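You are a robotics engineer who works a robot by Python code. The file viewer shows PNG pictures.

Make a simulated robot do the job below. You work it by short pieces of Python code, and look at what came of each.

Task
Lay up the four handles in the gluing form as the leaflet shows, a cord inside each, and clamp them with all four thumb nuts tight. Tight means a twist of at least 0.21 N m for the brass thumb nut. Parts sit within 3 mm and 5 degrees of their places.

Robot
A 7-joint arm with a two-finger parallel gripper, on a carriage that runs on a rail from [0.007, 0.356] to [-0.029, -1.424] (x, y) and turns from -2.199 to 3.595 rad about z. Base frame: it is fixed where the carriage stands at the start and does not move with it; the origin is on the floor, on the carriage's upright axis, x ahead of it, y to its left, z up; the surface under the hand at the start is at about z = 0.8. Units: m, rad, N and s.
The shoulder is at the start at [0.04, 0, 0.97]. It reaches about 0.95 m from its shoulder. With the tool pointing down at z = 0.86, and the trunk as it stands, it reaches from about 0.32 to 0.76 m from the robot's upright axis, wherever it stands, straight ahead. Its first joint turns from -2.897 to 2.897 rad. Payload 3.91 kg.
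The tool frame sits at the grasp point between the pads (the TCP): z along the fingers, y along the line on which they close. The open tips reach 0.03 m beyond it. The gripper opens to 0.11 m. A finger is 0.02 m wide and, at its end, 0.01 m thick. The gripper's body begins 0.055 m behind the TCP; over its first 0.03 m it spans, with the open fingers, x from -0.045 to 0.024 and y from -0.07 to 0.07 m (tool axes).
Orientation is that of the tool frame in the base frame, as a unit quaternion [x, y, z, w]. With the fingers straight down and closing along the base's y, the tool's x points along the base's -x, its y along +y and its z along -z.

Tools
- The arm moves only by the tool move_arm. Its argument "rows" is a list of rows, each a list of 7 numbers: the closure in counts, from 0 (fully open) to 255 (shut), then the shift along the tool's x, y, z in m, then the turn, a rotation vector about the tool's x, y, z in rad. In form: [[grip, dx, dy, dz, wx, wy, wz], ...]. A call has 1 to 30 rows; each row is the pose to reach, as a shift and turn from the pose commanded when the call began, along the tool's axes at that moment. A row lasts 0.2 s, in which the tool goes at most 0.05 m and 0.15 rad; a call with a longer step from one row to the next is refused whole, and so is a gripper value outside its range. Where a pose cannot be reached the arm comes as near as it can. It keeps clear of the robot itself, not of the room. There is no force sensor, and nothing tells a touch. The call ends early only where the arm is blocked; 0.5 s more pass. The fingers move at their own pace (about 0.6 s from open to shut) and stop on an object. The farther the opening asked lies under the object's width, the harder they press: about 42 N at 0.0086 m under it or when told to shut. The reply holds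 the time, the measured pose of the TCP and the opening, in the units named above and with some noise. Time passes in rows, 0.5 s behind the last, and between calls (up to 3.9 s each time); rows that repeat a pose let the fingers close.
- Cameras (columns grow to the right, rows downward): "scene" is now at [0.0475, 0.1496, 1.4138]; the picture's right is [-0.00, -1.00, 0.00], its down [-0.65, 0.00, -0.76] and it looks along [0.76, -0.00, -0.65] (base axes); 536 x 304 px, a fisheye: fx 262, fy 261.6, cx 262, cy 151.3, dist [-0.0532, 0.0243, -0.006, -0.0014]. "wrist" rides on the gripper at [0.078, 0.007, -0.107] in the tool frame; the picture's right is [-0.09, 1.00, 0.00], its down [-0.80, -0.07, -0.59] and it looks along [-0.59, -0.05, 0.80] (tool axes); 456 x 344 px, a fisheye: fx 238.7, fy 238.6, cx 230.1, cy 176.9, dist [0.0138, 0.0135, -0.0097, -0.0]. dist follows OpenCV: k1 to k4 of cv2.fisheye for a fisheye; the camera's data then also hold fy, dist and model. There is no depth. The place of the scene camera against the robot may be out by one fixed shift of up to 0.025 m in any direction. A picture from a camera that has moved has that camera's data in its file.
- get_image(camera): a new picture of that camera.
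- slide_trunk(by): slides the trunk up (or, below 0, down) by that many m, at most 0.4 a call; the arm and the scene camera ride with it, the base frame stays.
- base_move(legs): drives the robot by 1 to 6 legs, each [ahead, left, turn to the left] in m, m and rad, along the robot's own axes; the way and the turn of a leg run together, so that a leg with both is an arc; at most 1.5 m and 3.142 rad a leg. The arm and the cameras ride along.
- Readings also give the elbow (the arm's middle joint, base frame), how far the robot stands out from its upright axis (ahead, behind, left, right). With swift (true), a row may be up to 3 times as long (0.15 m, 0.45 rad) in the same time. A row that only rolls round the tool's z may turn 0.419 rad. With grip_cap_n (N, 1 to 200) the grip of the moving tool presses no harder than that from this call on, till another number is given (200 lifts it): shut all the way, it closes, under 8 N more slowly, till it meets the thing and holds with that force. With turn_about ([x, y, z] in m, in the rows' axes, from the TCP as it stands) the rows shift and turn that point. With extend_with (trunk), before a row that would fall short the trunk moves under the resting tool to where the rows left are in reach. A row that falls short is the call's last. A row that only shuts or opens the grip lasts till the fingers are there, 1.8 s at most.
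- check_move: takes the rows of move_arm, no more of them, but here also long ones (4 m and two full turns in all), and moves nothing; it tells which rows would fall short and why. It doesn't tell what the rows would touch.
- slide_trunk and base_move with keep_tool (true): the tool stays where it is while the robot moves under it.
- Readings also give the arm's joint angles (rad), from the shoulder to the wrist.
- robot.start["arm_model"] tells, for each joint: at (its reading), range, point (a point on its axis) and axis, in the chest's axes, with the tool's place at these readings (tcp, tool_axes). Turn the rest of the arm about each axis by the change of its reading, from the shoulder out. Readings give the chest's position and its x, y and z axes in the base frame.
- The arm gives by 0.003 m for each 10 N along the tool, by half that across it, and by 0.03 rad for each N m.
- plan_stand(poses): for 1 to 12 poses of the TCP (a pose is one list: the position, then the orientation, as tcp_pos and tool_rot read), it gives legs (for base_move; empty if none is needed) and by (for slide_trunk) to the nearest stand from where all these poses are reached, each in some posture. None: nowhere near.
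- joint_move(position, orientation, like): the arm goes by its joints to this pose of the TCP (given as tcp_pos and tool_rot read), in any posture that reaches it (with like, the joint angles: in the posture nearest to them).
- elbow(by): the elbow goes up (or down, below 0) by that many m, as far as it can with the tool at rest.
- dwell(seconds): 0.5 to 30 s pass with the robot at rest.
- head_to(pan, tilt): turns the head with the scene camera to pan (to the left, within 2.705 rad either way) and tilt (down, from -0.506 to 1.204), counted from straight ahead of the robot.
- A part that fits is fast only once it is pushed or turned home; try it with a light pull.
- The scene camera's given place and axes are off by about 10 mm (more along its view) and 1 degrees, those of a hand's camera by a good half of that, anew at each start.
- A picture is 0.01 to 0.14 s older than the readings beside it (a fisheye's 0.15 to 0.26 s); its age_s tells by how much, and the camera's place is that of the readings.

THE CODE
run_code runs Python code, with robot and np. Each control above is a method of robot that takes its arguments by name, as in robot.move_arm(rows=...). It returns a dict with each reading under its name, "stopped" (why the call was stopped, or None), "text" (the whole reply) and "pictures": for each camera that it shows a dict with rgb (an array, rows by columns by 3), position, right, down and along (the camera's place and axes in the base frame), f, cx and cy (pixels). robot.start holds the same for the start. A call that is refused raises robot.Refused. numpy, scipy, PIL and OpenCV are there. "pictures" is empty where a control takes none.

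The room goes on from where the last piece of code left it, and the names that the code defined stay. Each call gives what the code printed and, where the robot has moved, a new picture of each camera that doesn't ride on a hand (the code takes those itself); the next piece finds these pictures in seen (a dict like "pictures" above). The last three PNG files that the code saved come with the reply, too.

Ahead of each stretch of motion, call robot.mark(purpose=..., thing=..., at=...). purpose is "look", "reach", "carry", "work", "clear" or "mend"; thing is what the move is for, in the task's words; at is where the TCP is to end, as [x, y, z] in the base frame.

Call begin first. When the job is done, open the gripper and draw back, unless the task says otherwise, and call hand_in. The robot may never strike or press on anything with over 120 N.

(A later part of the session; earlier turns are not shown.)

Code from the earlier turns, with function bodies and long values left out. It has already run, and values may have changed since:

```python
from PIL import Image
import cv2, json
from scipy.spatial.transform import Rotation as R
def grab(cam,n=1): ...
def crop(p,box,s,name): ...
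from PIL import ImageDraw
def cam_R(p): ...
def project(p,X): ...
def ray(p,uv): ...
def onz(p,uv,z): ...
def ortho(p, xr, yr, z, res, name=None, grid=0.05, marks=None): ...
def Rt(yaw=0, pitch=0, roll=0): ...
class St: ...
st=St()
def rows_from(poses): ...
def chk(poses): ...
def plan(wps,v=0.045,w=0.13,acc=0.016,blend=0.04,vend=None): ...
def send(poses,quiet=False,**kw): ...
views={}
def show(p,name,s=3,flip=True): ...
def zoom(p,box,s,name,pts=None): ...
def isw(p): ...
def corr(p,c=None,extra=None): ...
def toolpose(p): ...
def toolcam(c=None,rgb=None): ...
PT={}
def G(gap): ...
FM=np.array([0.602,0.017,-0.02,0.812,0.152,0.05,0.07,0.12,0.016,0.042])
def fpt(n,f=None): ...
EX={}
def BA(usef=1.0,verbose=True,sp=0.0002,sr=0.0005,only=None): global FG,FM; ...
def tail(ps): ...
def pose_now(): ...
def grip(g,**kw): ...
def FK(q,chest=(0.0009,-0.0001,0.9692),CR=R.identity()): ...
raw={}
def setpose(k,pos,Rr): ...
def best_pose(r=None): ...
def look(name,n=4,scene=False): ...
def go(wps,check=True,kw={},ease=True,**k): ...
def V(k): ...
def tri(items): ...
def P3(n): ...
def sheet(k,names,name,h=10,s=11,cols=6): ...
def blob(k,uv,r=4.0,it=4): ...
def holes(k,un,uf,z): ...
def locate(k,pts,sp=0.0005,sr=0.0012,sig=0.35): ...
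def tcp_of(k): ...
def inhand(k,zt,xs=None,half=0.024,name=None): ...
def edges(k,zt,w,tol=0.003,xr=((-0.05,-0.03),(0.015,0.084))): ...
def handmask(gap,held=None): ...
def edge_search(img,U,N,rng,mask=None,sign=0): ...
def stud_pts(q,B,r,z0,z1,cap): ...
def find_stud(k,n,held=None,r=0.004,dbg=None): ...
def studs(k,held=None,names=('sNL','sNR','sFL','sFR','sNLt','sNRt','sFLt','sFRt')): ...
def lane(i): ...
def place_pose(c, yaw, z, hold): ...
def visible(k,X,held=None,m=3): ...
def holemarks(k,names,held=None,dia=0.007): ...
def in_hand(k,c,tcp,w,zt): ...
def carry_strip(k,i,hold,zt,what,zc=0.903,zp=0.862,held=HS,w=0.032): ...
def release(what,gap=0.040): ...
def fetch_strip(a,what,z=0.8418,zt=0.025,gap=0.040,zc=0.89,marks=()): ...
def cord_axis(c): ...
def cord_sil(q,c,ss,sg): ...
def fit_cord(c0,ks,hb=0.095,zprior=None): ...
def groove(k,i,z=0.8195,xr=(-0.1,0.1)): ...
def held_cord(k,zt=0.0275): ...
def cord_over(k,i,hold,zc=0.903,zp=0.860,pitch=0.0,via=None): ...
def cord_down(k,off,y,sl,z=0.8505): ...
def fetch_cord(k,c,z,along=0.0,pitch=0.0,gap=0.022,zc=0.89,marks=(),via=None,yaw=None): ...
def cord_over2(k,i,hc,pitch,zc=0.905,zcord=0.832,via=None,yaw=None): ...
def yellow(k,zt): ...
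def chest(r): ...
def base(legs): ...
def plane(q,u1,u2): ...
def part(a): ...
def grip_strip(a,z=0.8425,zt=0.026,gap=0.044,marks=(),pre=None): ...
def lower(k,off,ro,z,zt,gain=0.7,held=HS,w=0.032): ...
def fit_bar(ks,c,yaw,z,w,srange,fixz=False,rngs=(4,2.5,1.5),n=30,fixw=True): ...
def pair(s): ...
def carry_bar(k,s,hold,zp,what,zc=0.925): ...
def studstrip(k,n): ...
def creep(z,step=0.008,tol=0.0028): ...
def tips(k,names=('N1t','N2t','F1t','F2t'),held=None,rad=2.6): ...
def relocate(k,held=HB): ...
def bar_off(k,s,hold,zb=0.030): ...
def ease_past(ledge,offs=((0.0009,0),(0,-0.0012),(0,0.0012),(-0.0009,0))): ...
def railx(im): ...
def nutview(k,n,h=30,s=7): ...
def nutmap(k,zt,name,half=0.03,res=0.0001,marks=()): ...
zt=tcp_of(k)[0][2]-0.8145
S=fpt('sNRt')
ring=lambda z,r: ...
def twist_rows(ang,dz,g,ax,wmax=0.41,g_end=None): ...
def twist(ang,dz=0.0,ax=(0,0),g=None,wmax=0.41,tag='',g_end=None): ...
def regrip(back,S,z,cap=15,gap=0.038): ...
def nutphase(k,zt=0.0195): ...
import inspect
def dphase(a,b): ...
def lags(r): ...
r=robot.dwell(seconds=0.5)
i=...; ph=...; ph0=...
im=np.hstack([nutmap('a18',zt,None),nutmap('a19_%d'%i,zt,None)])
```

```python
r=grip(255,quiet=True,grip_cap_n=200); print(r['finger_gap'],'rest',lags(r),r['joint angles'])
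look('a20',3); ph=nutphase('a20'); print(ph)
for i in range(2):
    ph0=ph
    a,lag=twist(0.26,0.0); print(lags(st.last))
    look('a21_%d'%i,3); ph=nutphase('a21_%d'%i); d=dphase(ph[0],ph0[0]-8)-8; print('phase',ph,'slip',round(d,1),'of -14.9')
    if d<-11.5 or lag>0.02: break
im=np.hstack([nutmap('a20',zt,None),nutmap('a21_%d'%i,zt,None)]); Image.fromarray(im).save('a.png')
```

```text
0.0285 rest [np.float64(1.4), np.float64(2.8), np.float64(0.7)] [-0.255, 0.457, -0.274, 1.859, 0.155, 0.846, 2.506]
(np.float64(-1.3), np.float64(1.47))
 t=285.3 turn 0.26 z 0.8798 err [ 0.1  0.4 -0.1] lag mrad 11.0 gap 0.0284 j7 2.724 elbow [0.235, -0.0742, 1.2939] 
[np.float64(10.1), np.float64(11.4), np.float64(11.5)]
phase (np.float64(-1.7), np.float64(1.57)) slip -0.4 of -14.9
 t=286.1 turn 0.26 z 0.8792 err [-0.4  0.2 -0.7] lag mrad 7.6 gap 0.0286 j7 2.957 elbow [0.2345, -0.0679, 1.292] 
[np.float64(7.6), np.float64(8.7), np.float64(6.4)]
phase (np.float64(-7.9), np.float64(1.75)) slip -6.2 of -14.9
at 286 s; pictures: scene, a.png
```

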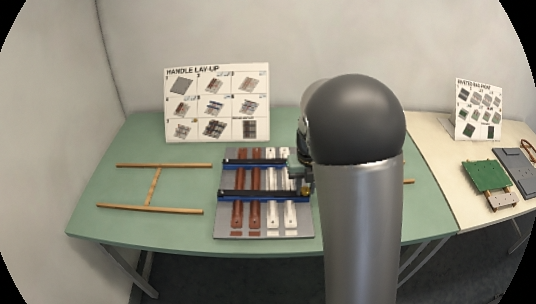

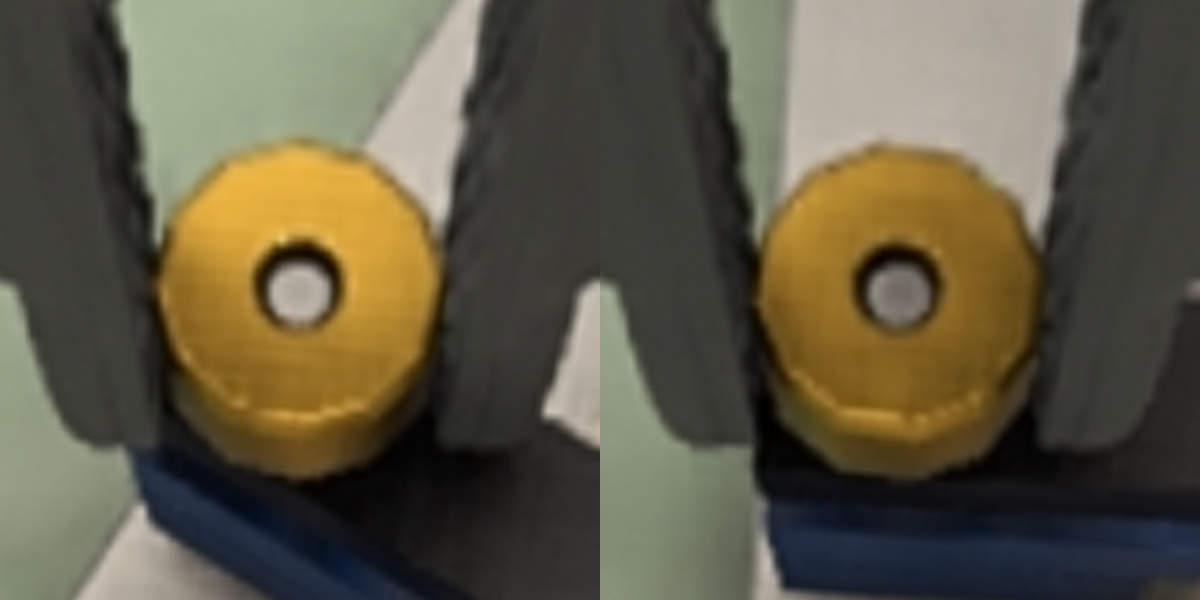

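```python
regrip(1.2,S,0.8797,cap=200)
print('rest',lags(st.last))
look('a22',3); ph0=nutphase('a22'); print('phase',ph0)
a,lag=twist(0.785,0.0); print(lags(st.last))
look('a23',3,scene=True); ph=nutphase('a23'); print('phase',ph,'slip',round(dphase(ph[0],ph0[0]-33)-33,1),'of -45')
im=np.hstack([nutmap('a22',zt,None),nutmap('a23',zt,None)]); Image.fromarray(im).save('a.png')
show(views['a22'],'b.png',2)
```

```text
back: err [-1.9 -0.3  0.2] j7 1.892
  gap 0.0289
rest [np.float64(0.2), np.float64(-0.7), np.float64(1.0)]
phase (np.float64(-0.5), np.float64(1.62))
 t=289.8 turn 0.79 z 0.8800 err [-0.3  0.6  0.3] lag mrad 10.9 gap 0.0283 j7 2.571 elbow [0.2345, -0.078, 1.293] 
[np.float64(10.5), np.float64(11.0), np.float64(11.2)]
phase (np.float64(-2.0), np.float64(1.29)) slip -31.5 of -45
at 290 s; pictures: scene, a.png, b.png
```

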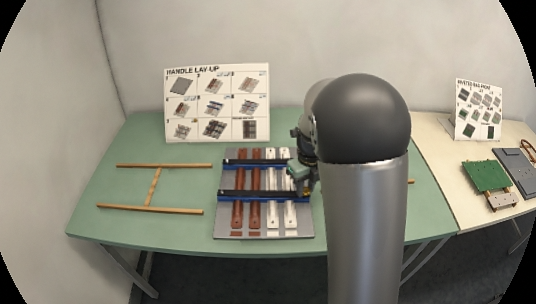

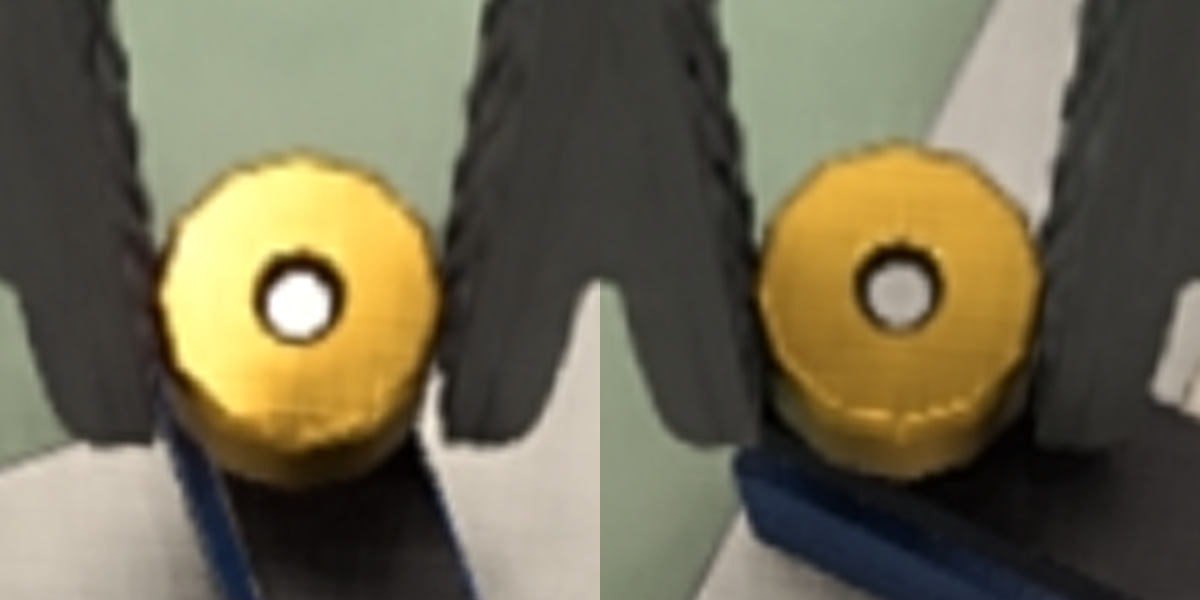

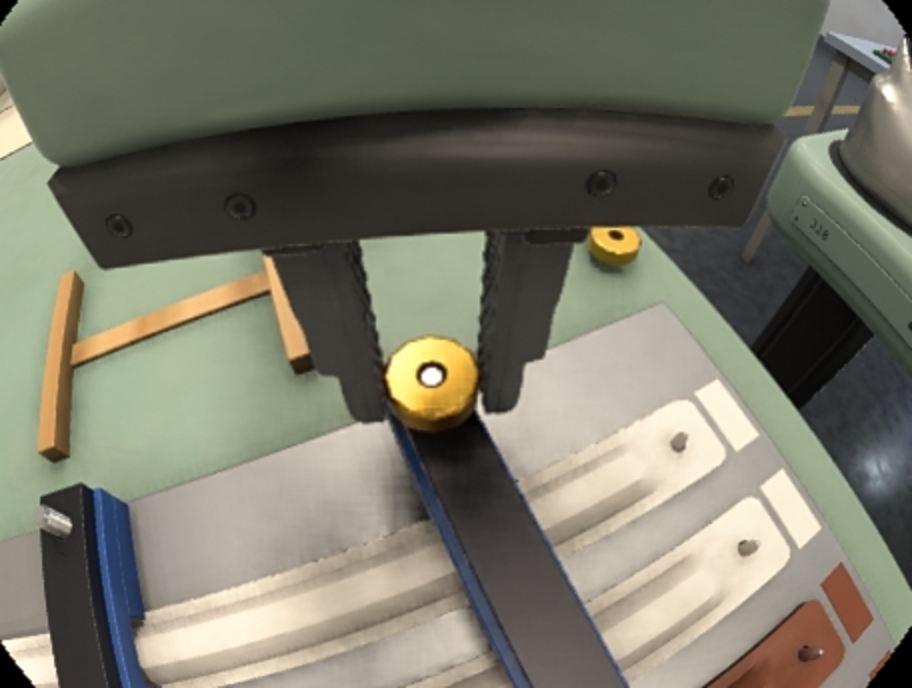

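```python
def yaw_of(Rm):
    x=Rm.apply([1,0,0]); return np.arctan2(-x[1],-x[0])
print('yaw',yaw_of(st.R),yaw_of(Rt(0.5,0)))
NUT={'B':np.array([0.5049,-0.2578]),'C':np.array([0.4303,-0.2676]),'D':np.array([0.3922,-0.1701])}
y0=yaw_of(st.R); p0=st.p.copy(); N=NUT['D']
wps=[(np.r_[p0[:2],0.908],Rt(y0+0.15,0),G(0.042)),(np.r_[0.5*(p0[:2]+N),0.905],Rt(y0/2+0.1,0),G(0.042)),(np.r_[N,0.868],Rt(0.2,0),G(0.042))]
ps=tail(plan(wps)); print(len(ps)); print(chk(ps[:30]))
```

```text
yaw -2.7050000000000005 0.5
28
every row is in reach
at 290 s; pictures: scene
```

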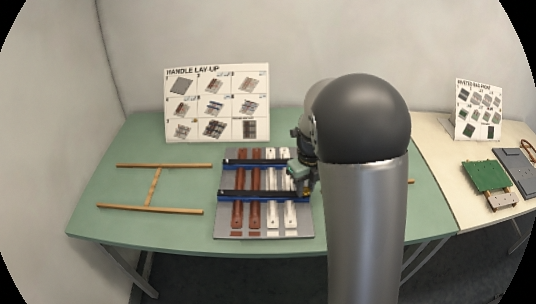

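```python
release('brass thumb nut (near right stud)',0.042)
robot.mark(purpose='reach',thing='second brass thumb nut',at=[N[0],N[1],0.8342])
go(wps,w=0.143)
look('d0',4)
im=nutmap('d0',0.868-0.8145,'b.png'); show(views['d0'],'a.png',2)
```

```text
t=296.3 n=25 cmd [ 0.3922 -0.1701  0.868 ] err mm [-0.5  0.   0.6] mrad [ 2.1 -0.2 -3.7] gap 0.0427
at 296 s; pictures: scene, b.png, a.png
```

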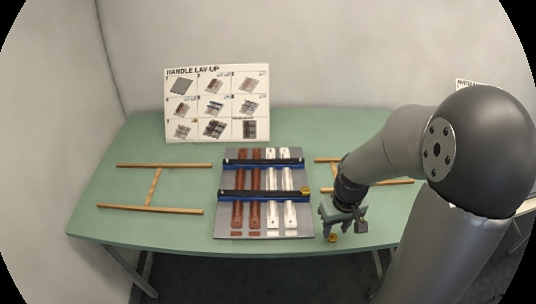

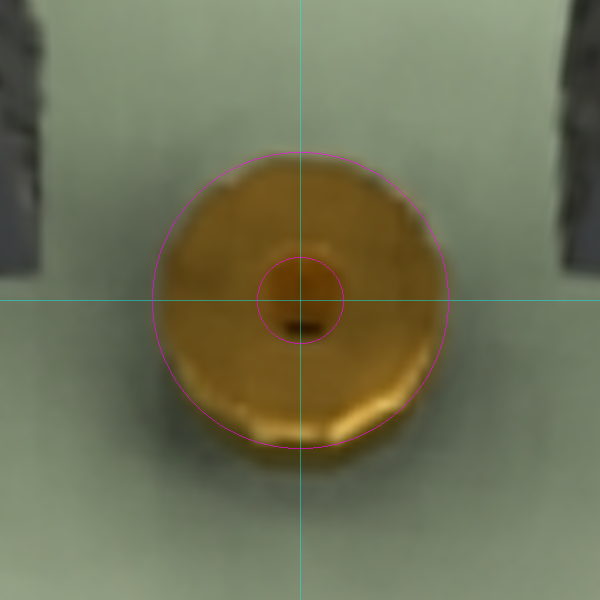

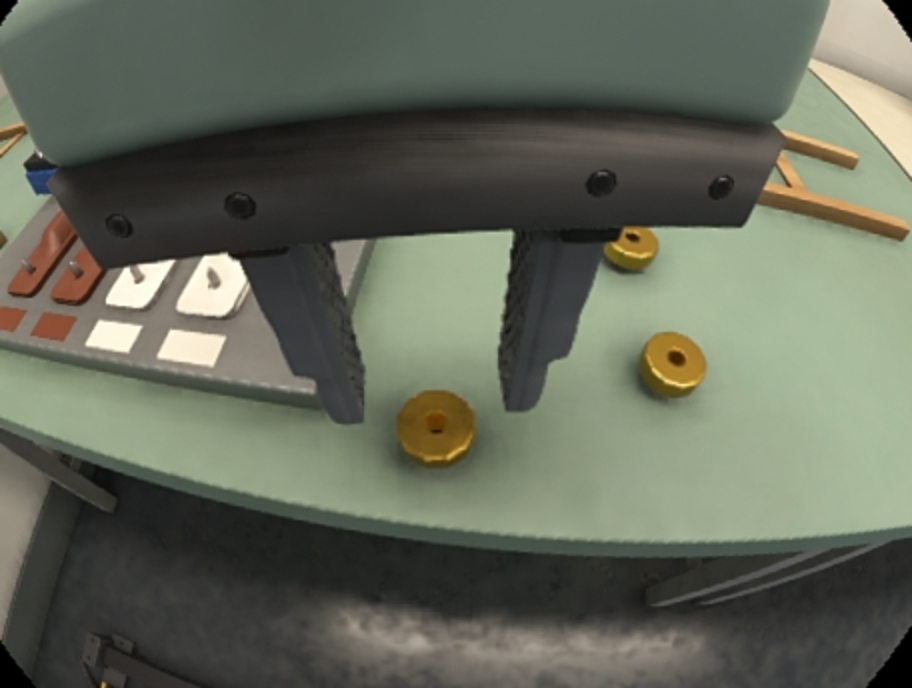

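```python
d=st.R.apply([-0.0005,-0.0004,0]); t=np.r_[st.p[:2]+d[:2],0.8342]
go([(t,st.R,st.g)])
r=grip(255,quiet=True,grip_cap_n=15); print(r['finger_gap'],r['joint angles'])
look('d1',4); a,A=best_pose(); ztD=a[2]-0.8145; print(a,ztD)
im=nutmap('d1',ztD,'b.png')
```

```text
t=297.8 n=5 cmd [ 0.3928 -0.1704  0.8342] err mm [ 1.1  1.3 -0.9] mrad [2.8 1.  3.5] gap 0.0427
0.0294 [0.213, 0.274, 0.086, 2.32, -0.04, 0.552, -0.297]
[ 0.39374351 -0.16909946  0.83347221] 0.018972206126453228
at 299 s; pictures: scene, b.png
```

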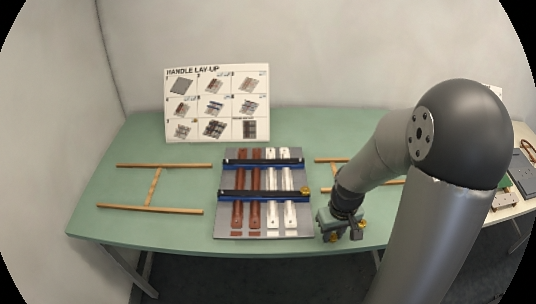

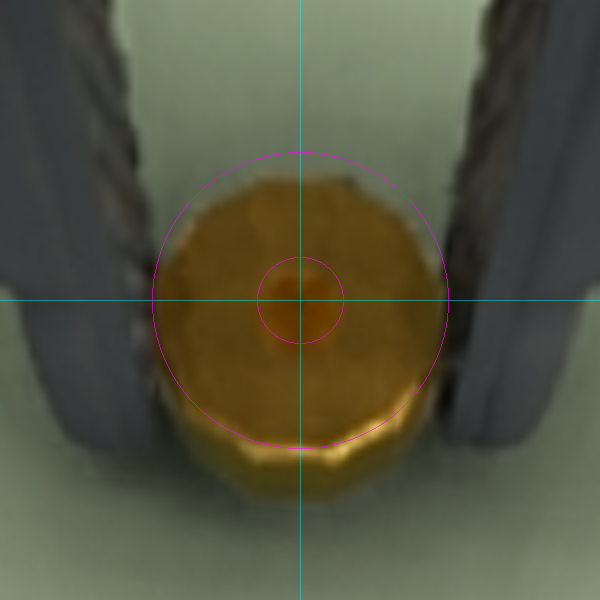

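```python
S=fpt('sNLt'); off=np.array([0.0019,0,0]); print(S)
robot.mark(purpose='carry',thing='second brass thumb nut to the near left stud',at=[S[0],S[1],0.8865])
p0=st.p.copy(); R1=Rt(3.3,0); tgt=S[:2]-R1.apply(off)[:2]
wps=[(np.r_[p0[:2],0.895],Rt(0.5,0),255),(np.r_[tgt+(p0[:2]-tgt)*0.12,0.914],Rt(3.0,0),255),(np.r_[tgt,0.903],R1,255)]
go(wps,w=0.143,blend=0.03)
print(st.last['joint angles'],[l for l in st.last['text'].split('\n') if 'allow' in l])
look('d2',4); show(views['d2'],'a.png',2); im=nutmap('d2',ztD,'b.png')
print(tips('d2'))
```

```text
[0.5331711  0.13577436 0.85946857]
t=304.9 n=27 cmd [0.5313 0.1355 0.903 ] err mm [-0.5 -0.7  0.1] mrad [ 5.7 -4.1  0.9] gap 0.0294
[0.031, 0.675, 0.749, 1.59, -0.504, 1.072, -2.445] ["joints allow a turn about the tool's z of: [6.283, -0.873]"]
{'N1t': (271.29, 200.61), 'N2t': (319.04, 201.27)}
at 305 s; pictures: scene, a.png, b.png
```

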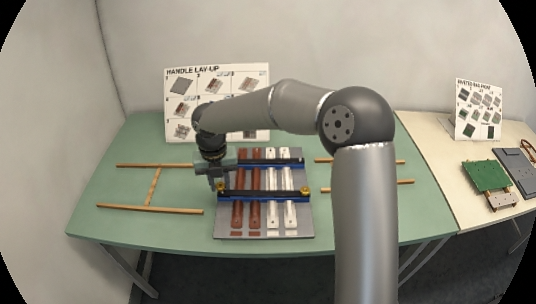

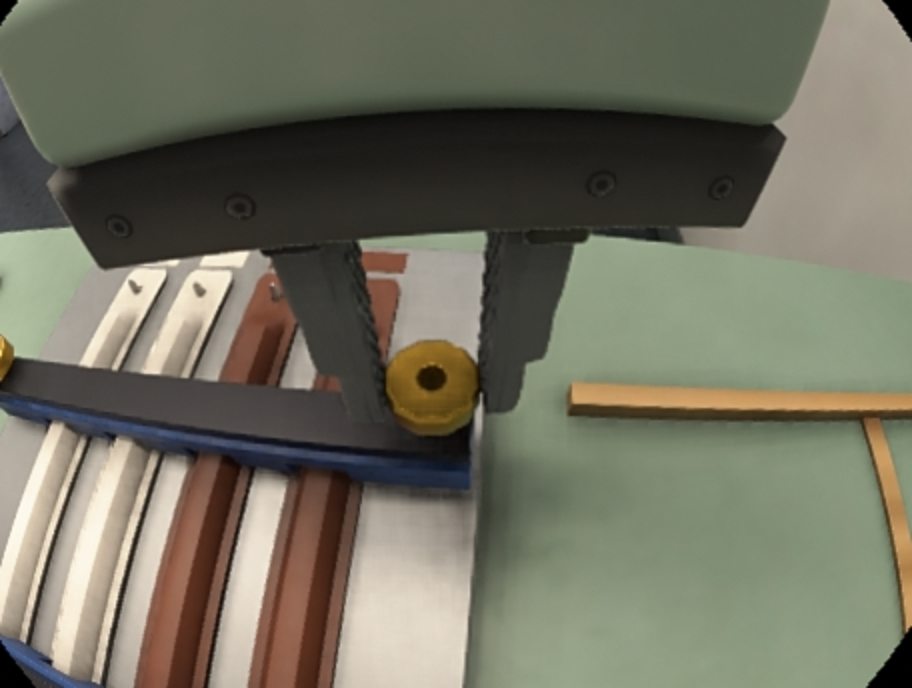

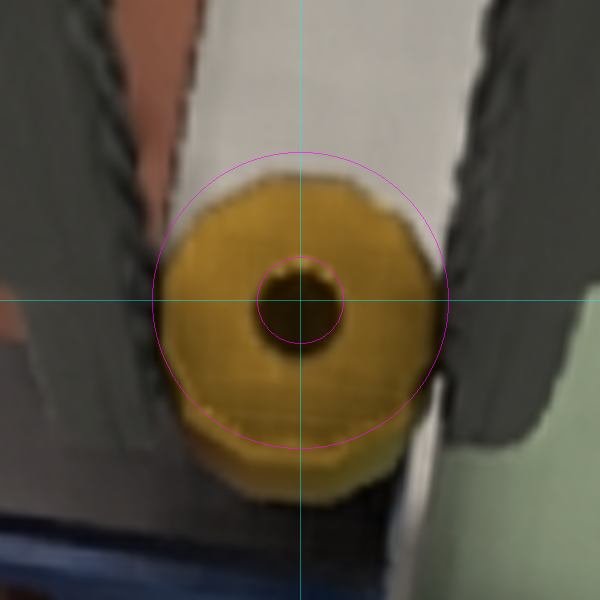

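```python
print({n:np.round(project(V('d2'),fpt(n)),1) for n in ['N1t','N2t','N3t','N4t','sNLt','sNRt']})
print(V('d2')['position'],views['d2']['position'],'d2' in EX)
print(list(PT.keys()))
```

```text
{'N1t': array([272.7, 199.4]), 'N2t': array([318.3, 202.1]), 'N3t': array([357.6, 204. ]), 'N4t': array([390.3, 205.3]), 'sNLt': array([237.5, 134.6]), 'sNRt': array([461.5, 167.1])}
[0.60510202 0.14528592 1.0060995 ] [0.60811251 0.13999794 1.01005307] False
['F1', 'F2', 'F3', 'F4', 'L1f', 'L1n', 'L2n', 'L3n', 'L4f', 'N1', 'N2', 'N3', 'N4', 'U1f', 'b1f', 'b1n', 'b2f', 'b2n', 'c1f', 'c1n', 'c2f', 'c3n', 'c4l', 'c4r', 'cFL', 'cFR', 'k2n', 'nutA', 'nutB', 'nutC', 'nutD', 'sFL', 'sFR', 'sNL', 'sNLt', 'sNR', 'sNRt', 'c2n', 'c3f', 'F4t', 'sFLt', 'F1t', 'F3t', 'F2t', 'sFRt', 'L3f', 'L2f', 'L4n', 'U1n', 'U2f', 'U2n', 'U3f', 'U3n', 'N2t', 'U4n', 'U4f', 'N1t', 'k1n', 'k1f', 'k2f']
at 305 s; pictures: none, as the robot has not moved
```

```python
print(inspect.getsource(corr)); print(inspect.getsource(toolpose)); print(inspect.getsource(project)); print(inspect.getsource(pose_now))
for k in ['right','down','along']: print(k,np.round(views['d2'][k],3),np.round(V('d2')[k],3),np.round(robot.get_image(camera='wrist')['pictures']['wrist'][k],3))
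print(raw['d2'][0],raw['d2'][1].as_matrix())
```

```text
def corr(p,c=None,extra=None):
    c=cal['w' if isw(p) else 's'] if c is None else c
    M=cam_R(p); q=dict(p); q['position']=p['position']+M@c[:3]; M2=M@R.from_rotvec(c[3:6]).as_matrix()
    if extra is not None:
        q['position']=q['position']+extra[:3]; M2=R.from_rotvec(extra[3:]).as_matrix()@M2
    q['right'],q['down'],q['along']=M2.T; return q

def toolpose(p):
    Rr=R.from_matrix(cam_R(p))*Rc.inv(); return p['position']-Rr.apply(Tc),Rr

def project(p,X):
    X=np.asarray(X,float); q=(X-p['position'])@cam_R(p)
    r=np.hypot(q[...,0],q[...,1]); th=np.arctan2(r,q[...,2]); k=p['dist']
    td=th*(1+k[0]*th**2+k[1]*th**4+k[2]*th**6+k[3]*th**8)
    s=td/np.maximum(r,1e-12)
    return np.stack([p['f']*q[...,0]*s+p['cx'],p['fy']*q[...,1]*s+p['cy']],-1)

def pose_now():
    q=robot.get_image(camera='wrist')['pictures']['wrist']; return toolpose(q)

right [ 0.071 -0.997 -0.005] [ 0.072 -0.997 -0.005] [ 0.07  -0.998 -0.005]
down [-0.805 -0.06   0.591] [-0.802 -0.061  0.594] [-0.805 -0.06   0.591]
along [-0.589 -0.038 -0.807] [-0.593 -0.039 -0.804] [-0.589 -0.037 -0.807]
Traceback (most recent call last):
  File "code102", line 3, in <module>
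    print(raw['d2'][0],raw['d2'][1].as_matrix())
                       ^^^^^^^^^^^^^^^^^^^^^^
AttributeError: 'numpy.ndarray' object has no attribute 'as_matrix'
at 305 s; pictures: none, as the robot has not moved
```

```python
try: sheet('d2',['N2t','N3t','N4t','N3','N4','N2'],'a.png')
except Exception as e: print(e)
print(tcp_of('d2')[0],best_pose()[0])
```

```text
[0.53078222 0.13479855 0.90310727] [0.53078222 0.13479855 0.90310727]
at 305 s; pictures: a.png
```

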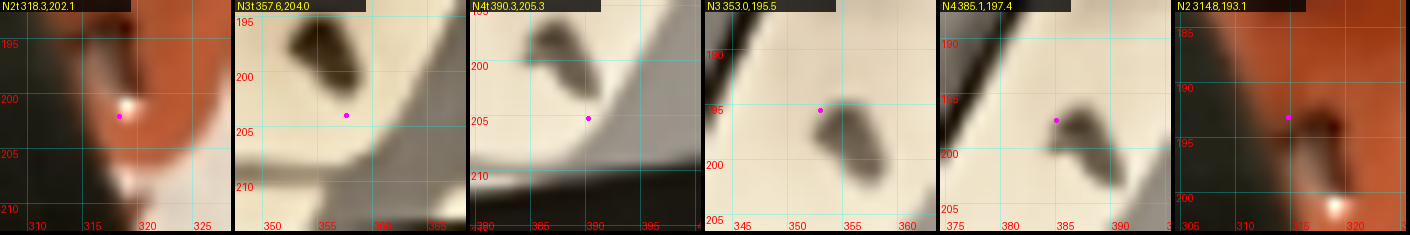

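```python
tp,tr=locate('d2',{'N2t':(319.04,201.27)},sp=0.0006,sr=0.002)
print('nut axis',np.round(tp+tr.apply([0.0016,0,0.034]),4),'stud',np.round(S,4))
q=V('d2'); half=0.04; res=0.0001
xs=np.arange(-half,half,res); X,Y=np.meshgrid(xs,xs,indexing='ij'); c,s=np.cos(FM[2]),np.sin(FM[2])
W=np.stack([S[0]+c*X-s*Y,S[1]+s*X+c*Y,np.full_like(X,0.8475)],-1); uv=project(q,W).astype(np.float32)
im=cv2.remap(q['rgb'],uv[...,0],uv[...,1],cv2.INTER_CUBIC); im=(255*(im/255.)**0.55).astype(np.uint8)
I=Image.fromarray(im); d=ImageDraw.Draw(I,'RGBA')
for g in range(0,801,50): d.line([(g,0),(g,800)],fill=(0,255,255,160 if g==400 else 50)); d.line([(0,g),(800,g)],fill=(0,255,255,160 if g==400 else 50))
I.save('a.png')
```

```text
d2 shift [-0.4  0.3  0.2  0.4  1.1 -1. ] res [-0.1  0.1]
nut axis [0.5319 0.1357 0.8693] stud [0.5332 0.1358 0.8595]
at 305 s; pictures: a.png
```

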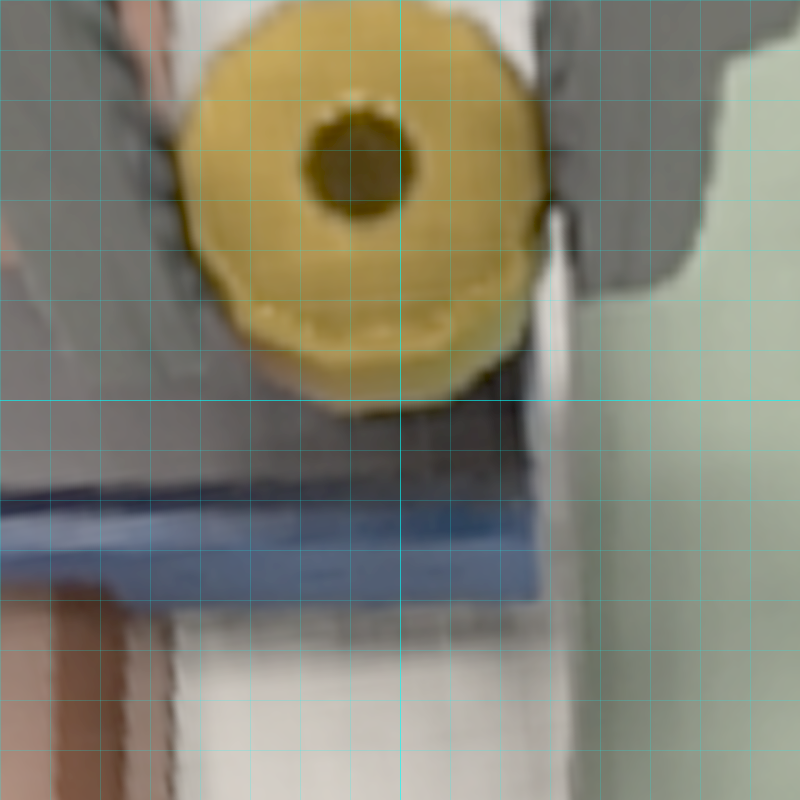

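```python
look('d2b',6,scene=True)
def formortho(q,C,xr,yr,z,res):
    X,Y=np.meshgrid(np.arange(xr[0],xr[1],res),np.arange(yr[0],yr[1],res),indexing='ij'); c,s=np.cos(FM[2]),np.sin(FM[2])
    W=np.stack([C[0]+c*X-s*Y,C[1]+s*X+c*Y,np.full_like(X,z)],-1); uv=project(q,W).astype(np.float32)
    return cv2.remap(q['rgb'],uv[...,0],uv[...,1],cv2.INTER_CUBIC)
im=formortho(V('d2b'),S,(-0.03,0.04),(-0.26,0.03),0.8475,0.0002); im=(255*(im/255.)**0.55).astype(np.uint8)
I=Image.fromarray(im); d=ImageDraw.Draw(I,'RGBA')
for g in range(0,351,50): d.line([(0,g),(1450,g)],fill=(0,255,255,160 if g==150 else 60))
for g in range(0,1451,100): d.line([(g,0),(g,350)],fill=(0,255,255,160 if g in(1300,100) else 40))
I.save('a.png')
ks=[k for k in views if k.endswith('_s')]; print(ks[-8:])
def sc(k): return np.array(Image.fromarray(views[k]['rgb'][140:215,205:325]).resize((1080,675),Image.BICUBIC))
Image.fromarray(np.vstack([sc(ks[-4]),sc('d2b_s')])).save('b.png')
```

```text
['nAs_s', 'nAt1_s', 'nAt2_s', 'nAt4_s', 'nAt7_s', 'a17_s', 'a23_s', 'd2b_s']
at 305 s; pictures: a.png, b.png
```

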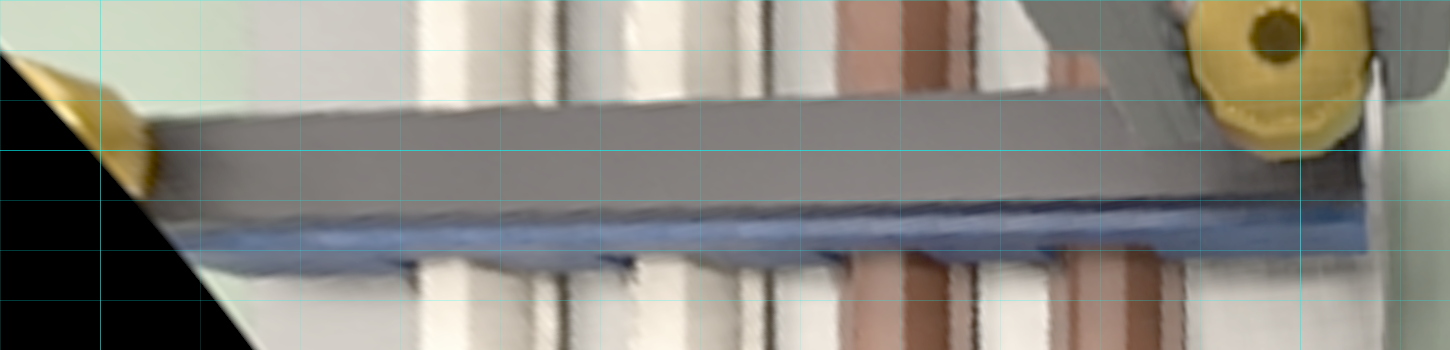

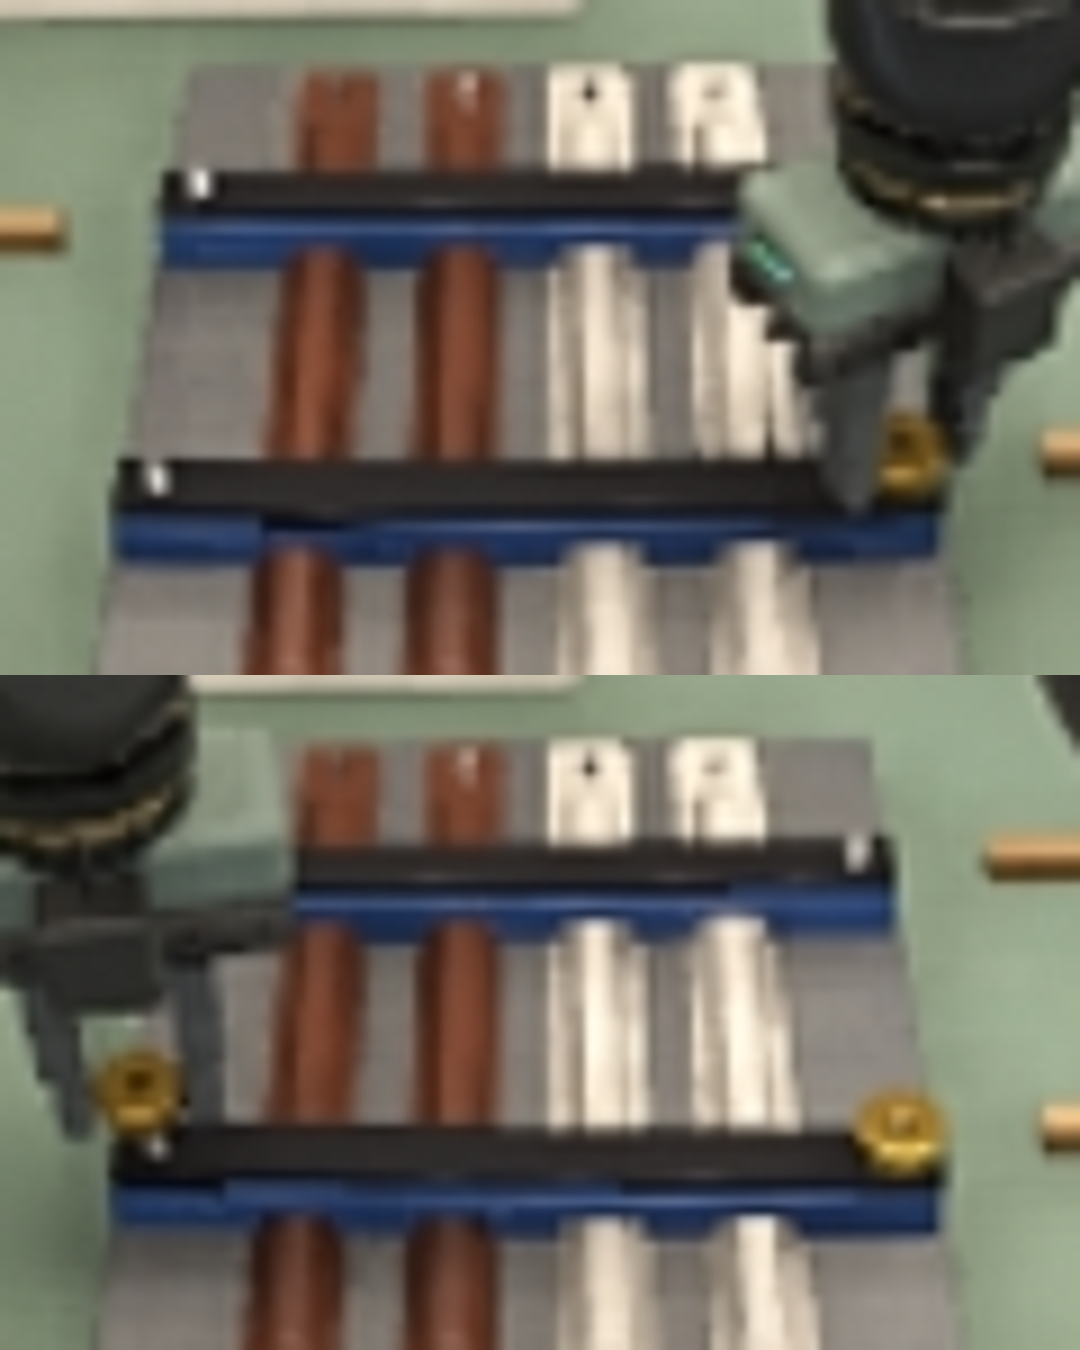

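```python
t=st.p+[0.0011,0.0001,0]; t[2]=0.8905
go([(t,st.R,255)])
a,A=best_pose(); print('nut axis',np.round(a+A.apply([0.0016,0,0.034]),4))
if a[2]-st.p[2]<0.002:
    print(creep(0.883,step=0.004,tol=0.0022))
look('d3',4,scene=True); im=nutmap('d3',ztD,'b.png'); show(views['d3'],'a.png',2)
```

```text
t=305.9 n=4 cmd [0.5324 0.1356 0.8905] err mm [-1.1 -0.6 -0.6] mrad [ 4.  -1.4 -0.9] gap 0.0294
nut axis [0.5329 0.1353 0.8559]
cmd z 0.8865 tcp [0.5311 0.1351 0.8882] err [-1.3 -0.5  1.7] [ 2.5 -1.2 -1.2]
cmd z 0.8830 tcp [0.5316 0.1345 0.8866] err [-0.8 -1.1  3.6] [ 2.1 -3.8 -1.4]
False
at 307 s; pictures: scene, b.png, a.png
```

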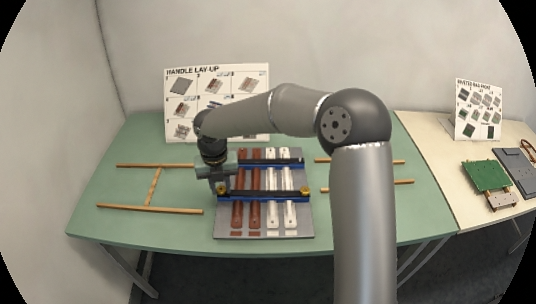

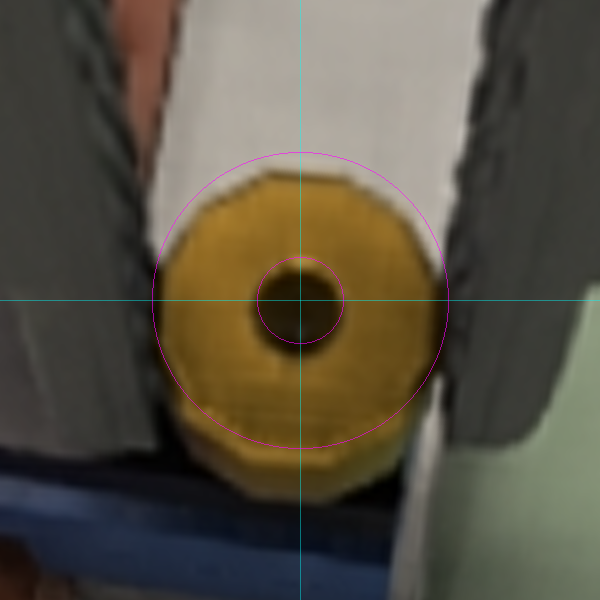

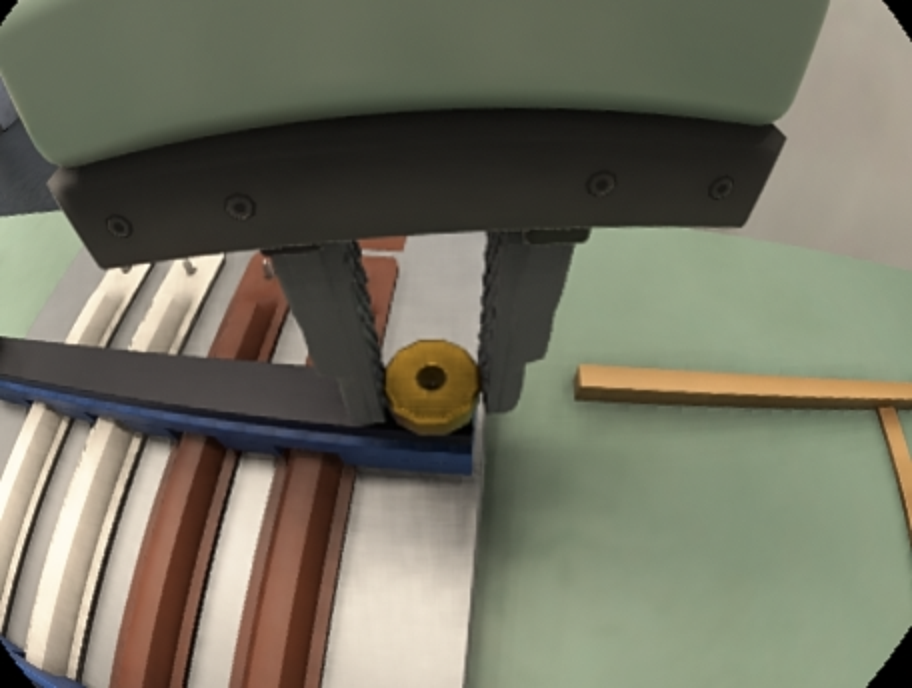

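```python
print([k for k in views if k.startswith('nA')])
def boost(im): return (255*np.clip(im/160.,0,1)**0.6).astype(np.uint8)
ims=[boost(nutmap(k,z_,None))[200:400,200:400] for k,z_ in [('nAs',0.0195),('nAt1',0.0195),('nAt2',0.0195),('d2',ztD),('d3',ztD)]]
Image.fromarray(np.hstack(ims)).resize((1500,300)).save('a.png')
Image.fromarray(np.vstack([sc('d2b_s'),sc('d3_s')])).save('b.png')
```

```text
['nA0', 'nA1', 'nAp', 'nAp_s', 'nAs', 'nAs_s', 'nAt1', 'nAt1_s', 'nAt2', 'nAt2_s', 'nAt3', 'nAt4', 'nAt4_s', 'nAt5', 'nAt6', 'nAt7', 'nAt7_s']
at 307 s; pictures: a.png, b.png
```

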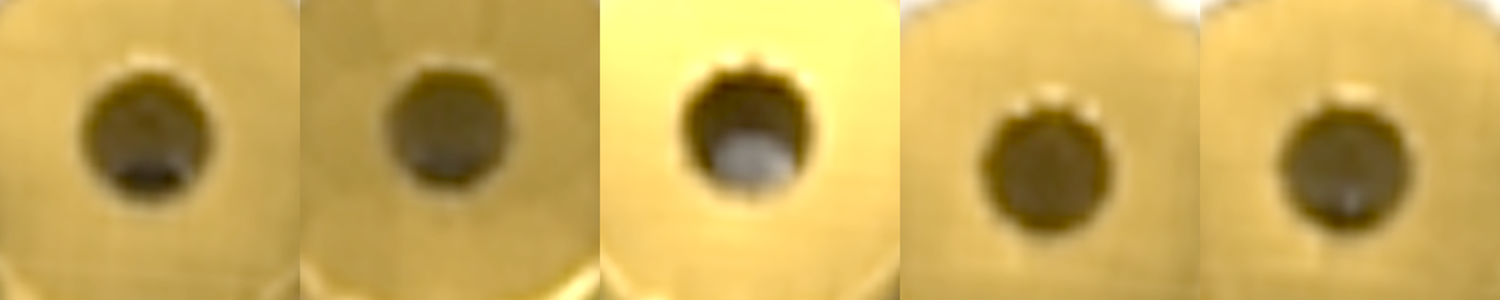

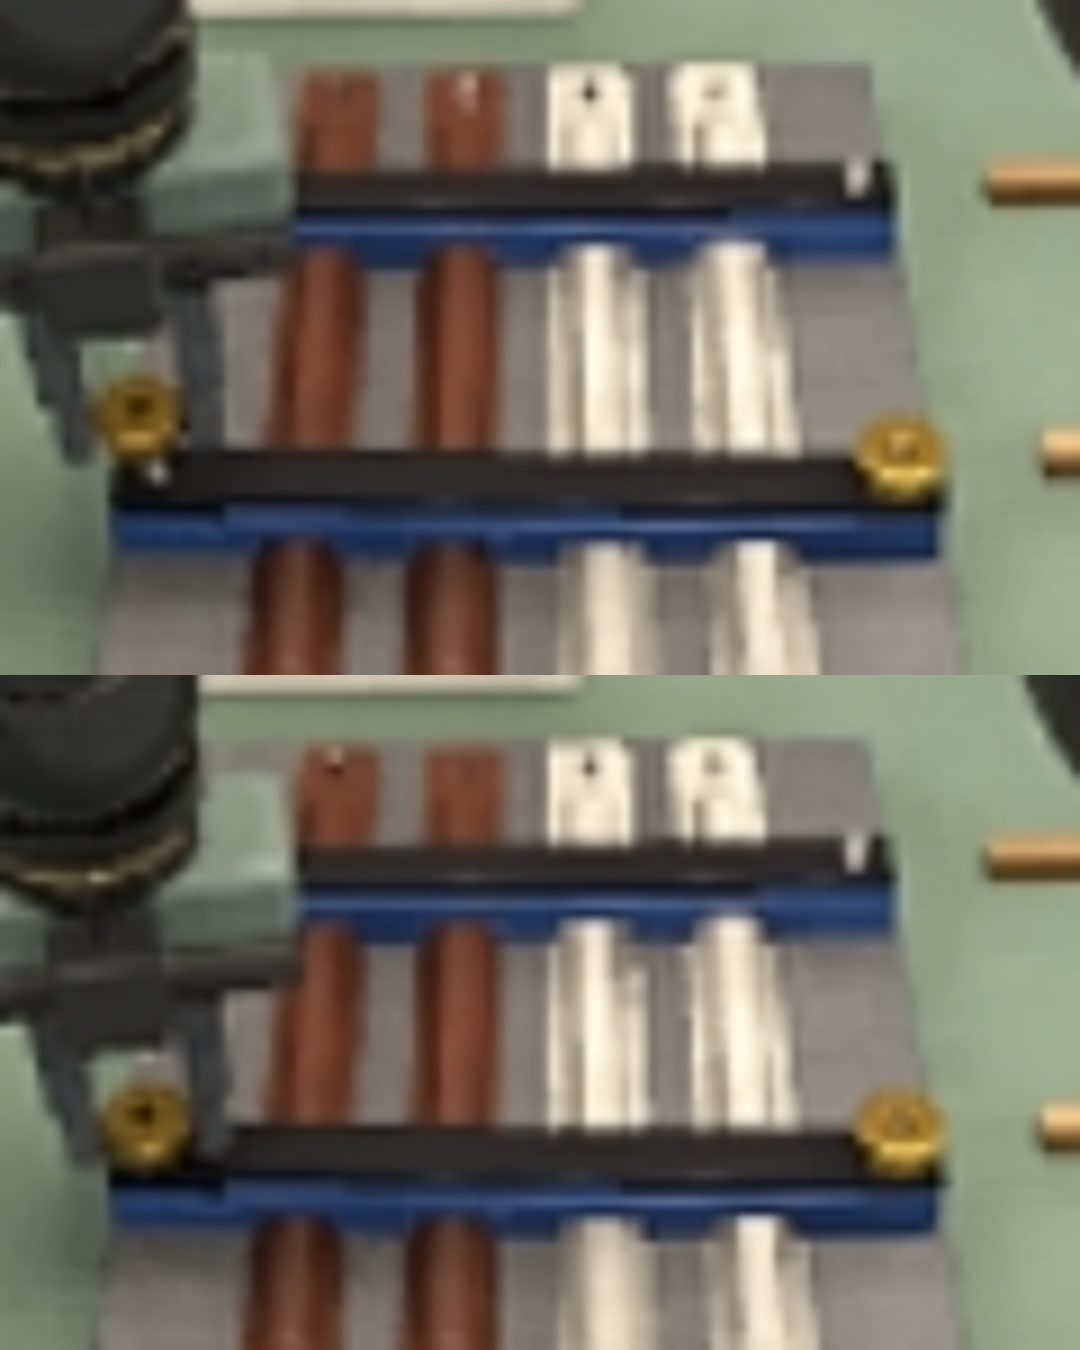

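```python
robot.mark(purpose='work',thing='second brass thumb nut (near left stud)',at=[S[0],S[1],0.881])
robot_cap=dict(grip_cap_n=25)
rows=twist_rows(2.9,0.0007,255,(0.0017,0)); r=robot.move_arm(rows=rows,**robot_cap)
st.p=st.p+st.R.apply(rows[-1][1:4]); st.R=st.R*R.from_rotvec([0,0,2.9]); st.last=r
a,A=best_pose(); print('z',a[2].round(4),'err',np.round((a-st.p)*1000,1),lags(r),r['finger_gap'],r['joint angles'],r['stopped'])
look('d4',3); print(nutphase('d3'),nutphase('d4'))
Image.fromarray(np.hstack([nutmap('d3',ztD,None),nutmap('d4',ztD,None)])).save('a.png')
```

```text
z 0.8822 err [-0.4 -0.8 -0.1] [np.float64(-0.1), np.float64(0.4), np.float64(-1.3)] 0.0293 [-0.424, 0.599, 0.073, 1.585, -0.047, 0.962, 0.115] None
(np.float64(-14.0), np.float64(0.54)) (np.float64(3.9), np.float64(1.08))
at 309 s; pictures: scene, a.png
```

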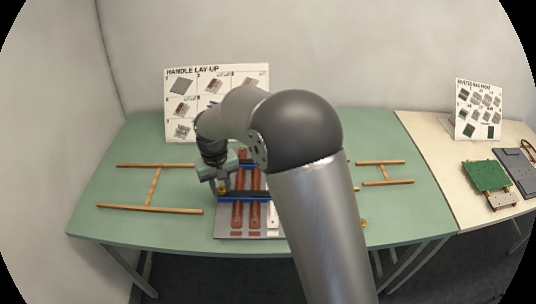

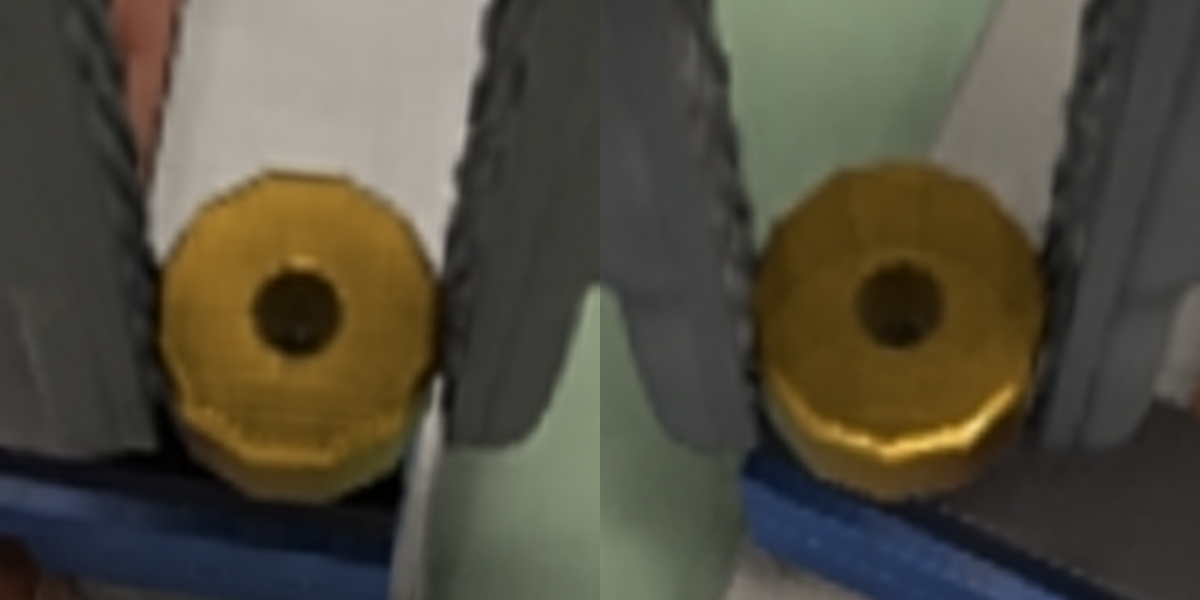

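```python
look('d4b',10,scene=True)
ims=[boost(nutmap(k,z_,None))[200:400,200:400] for k,z_ in [('nAt1',0.0195),('a11',0.0195),('a14_0',0.0195),('d3',ztD),('d4b',ztD)]]
Image.fromarray(np.hstack(ims)).resize((1500,300)).save('a.png')
show(views['d4b'],'b.png',2)
Image.fromarray(np.hstack([boost(nutmap('a14_0',ztD,None)),boost(nutmap('d4b',ztD,None))])).save('c.png')
```

```text
at 309 s; pictures: a.png, b.png, c.png
```

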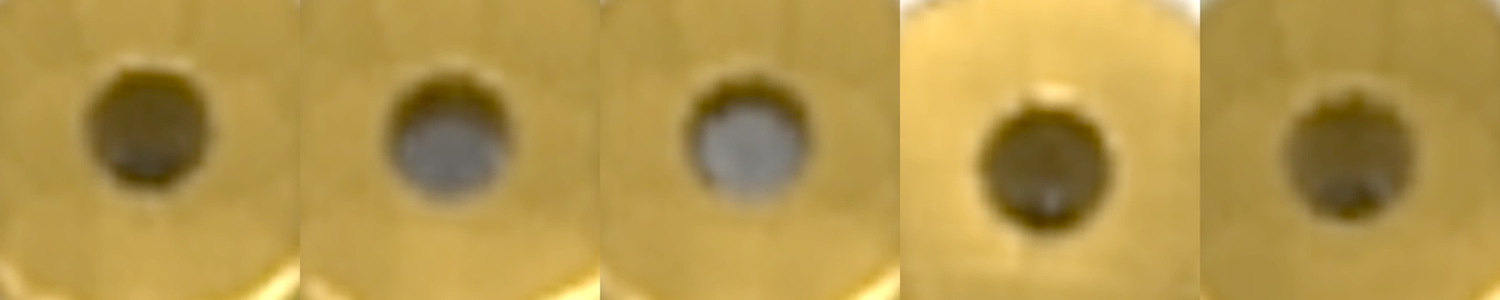

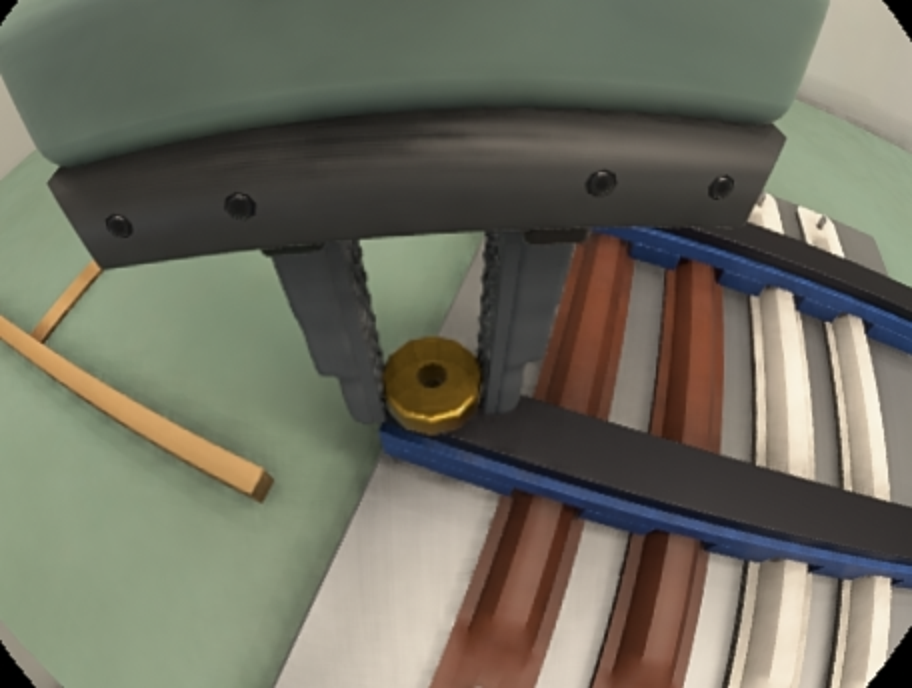

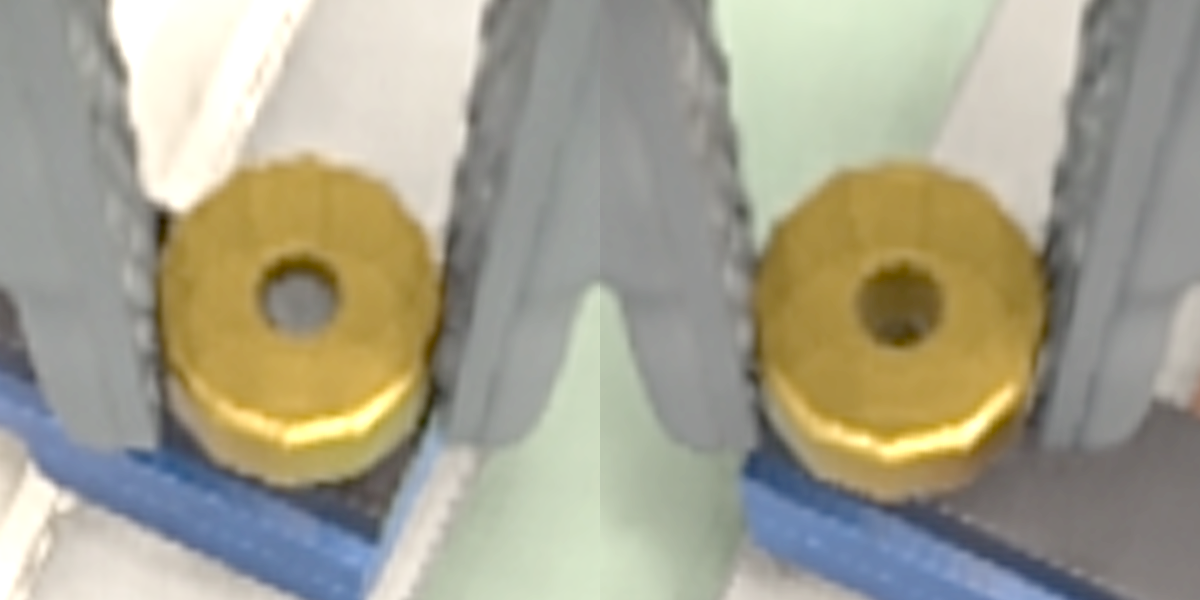

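```python
def nutsize(k):
    """height of the nut's top under the TCP from its apparent size"""
    pass
def twist2(ang,dz,pre,ax=(0,0)):
    rows=twist_rows(ang,dz,st.g,ax)
    for i,row in enumerate(rows): row[3]+=float(pre*min(1,(i+1)/2))
    r=robot.move_arm(rows=rows); st.p=st.p+st.R.apply(rows[-1][1:4]); st.R=st.R*R.from_rotvec([0,0,ang]); st.last=r
    a,A=best_pose(); print('t=%.1f'%r['clock'],'z',a[2].round(4),'err',np.round((a-st.p)*1000,1),'lag',np.mean(lags(r)).round(1),'gap',r['finger_gap'],'j7',r['joint angles'][6],r['stopped'] or '')
    if r['stopped'] or 'short' in r['text']: print(r['text']); raise RuntimeError('stopped')
    return a,np.mean(lags(r))/1000
robot.mark(purpose='work',thing='second brass thumb nut (near left stud)',at=[S[0],S[1],0.885])
regrip(3.0,S+[0.0003,0.0008,0],0.8864,cap=28)
look('d5',3)
a,lag=twist2(3.0,0.0006,0.003)
look('d6',3); print(nutphase('d5'),nutphase('d6'))
Image.fromarray(np.hstack([boost(nutmap('d5',ztD,None)),boost(nutmap('d6',ztD,None))])).save('a.png')
```

```text
back: err [-0.5  0.2 -0.4] j7 -2.517
  gap 0.0291
t=314.9 z 0.8823 err [ 0.9  0.1 -0.5] lag 0.7 gap 0.0291 j7 0.12 
(np.float64(-4.5), np.float64(2.38)) (np.float64(11.7), np.float64(2.02))
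at 315 s; pictures: scene, a.png
```

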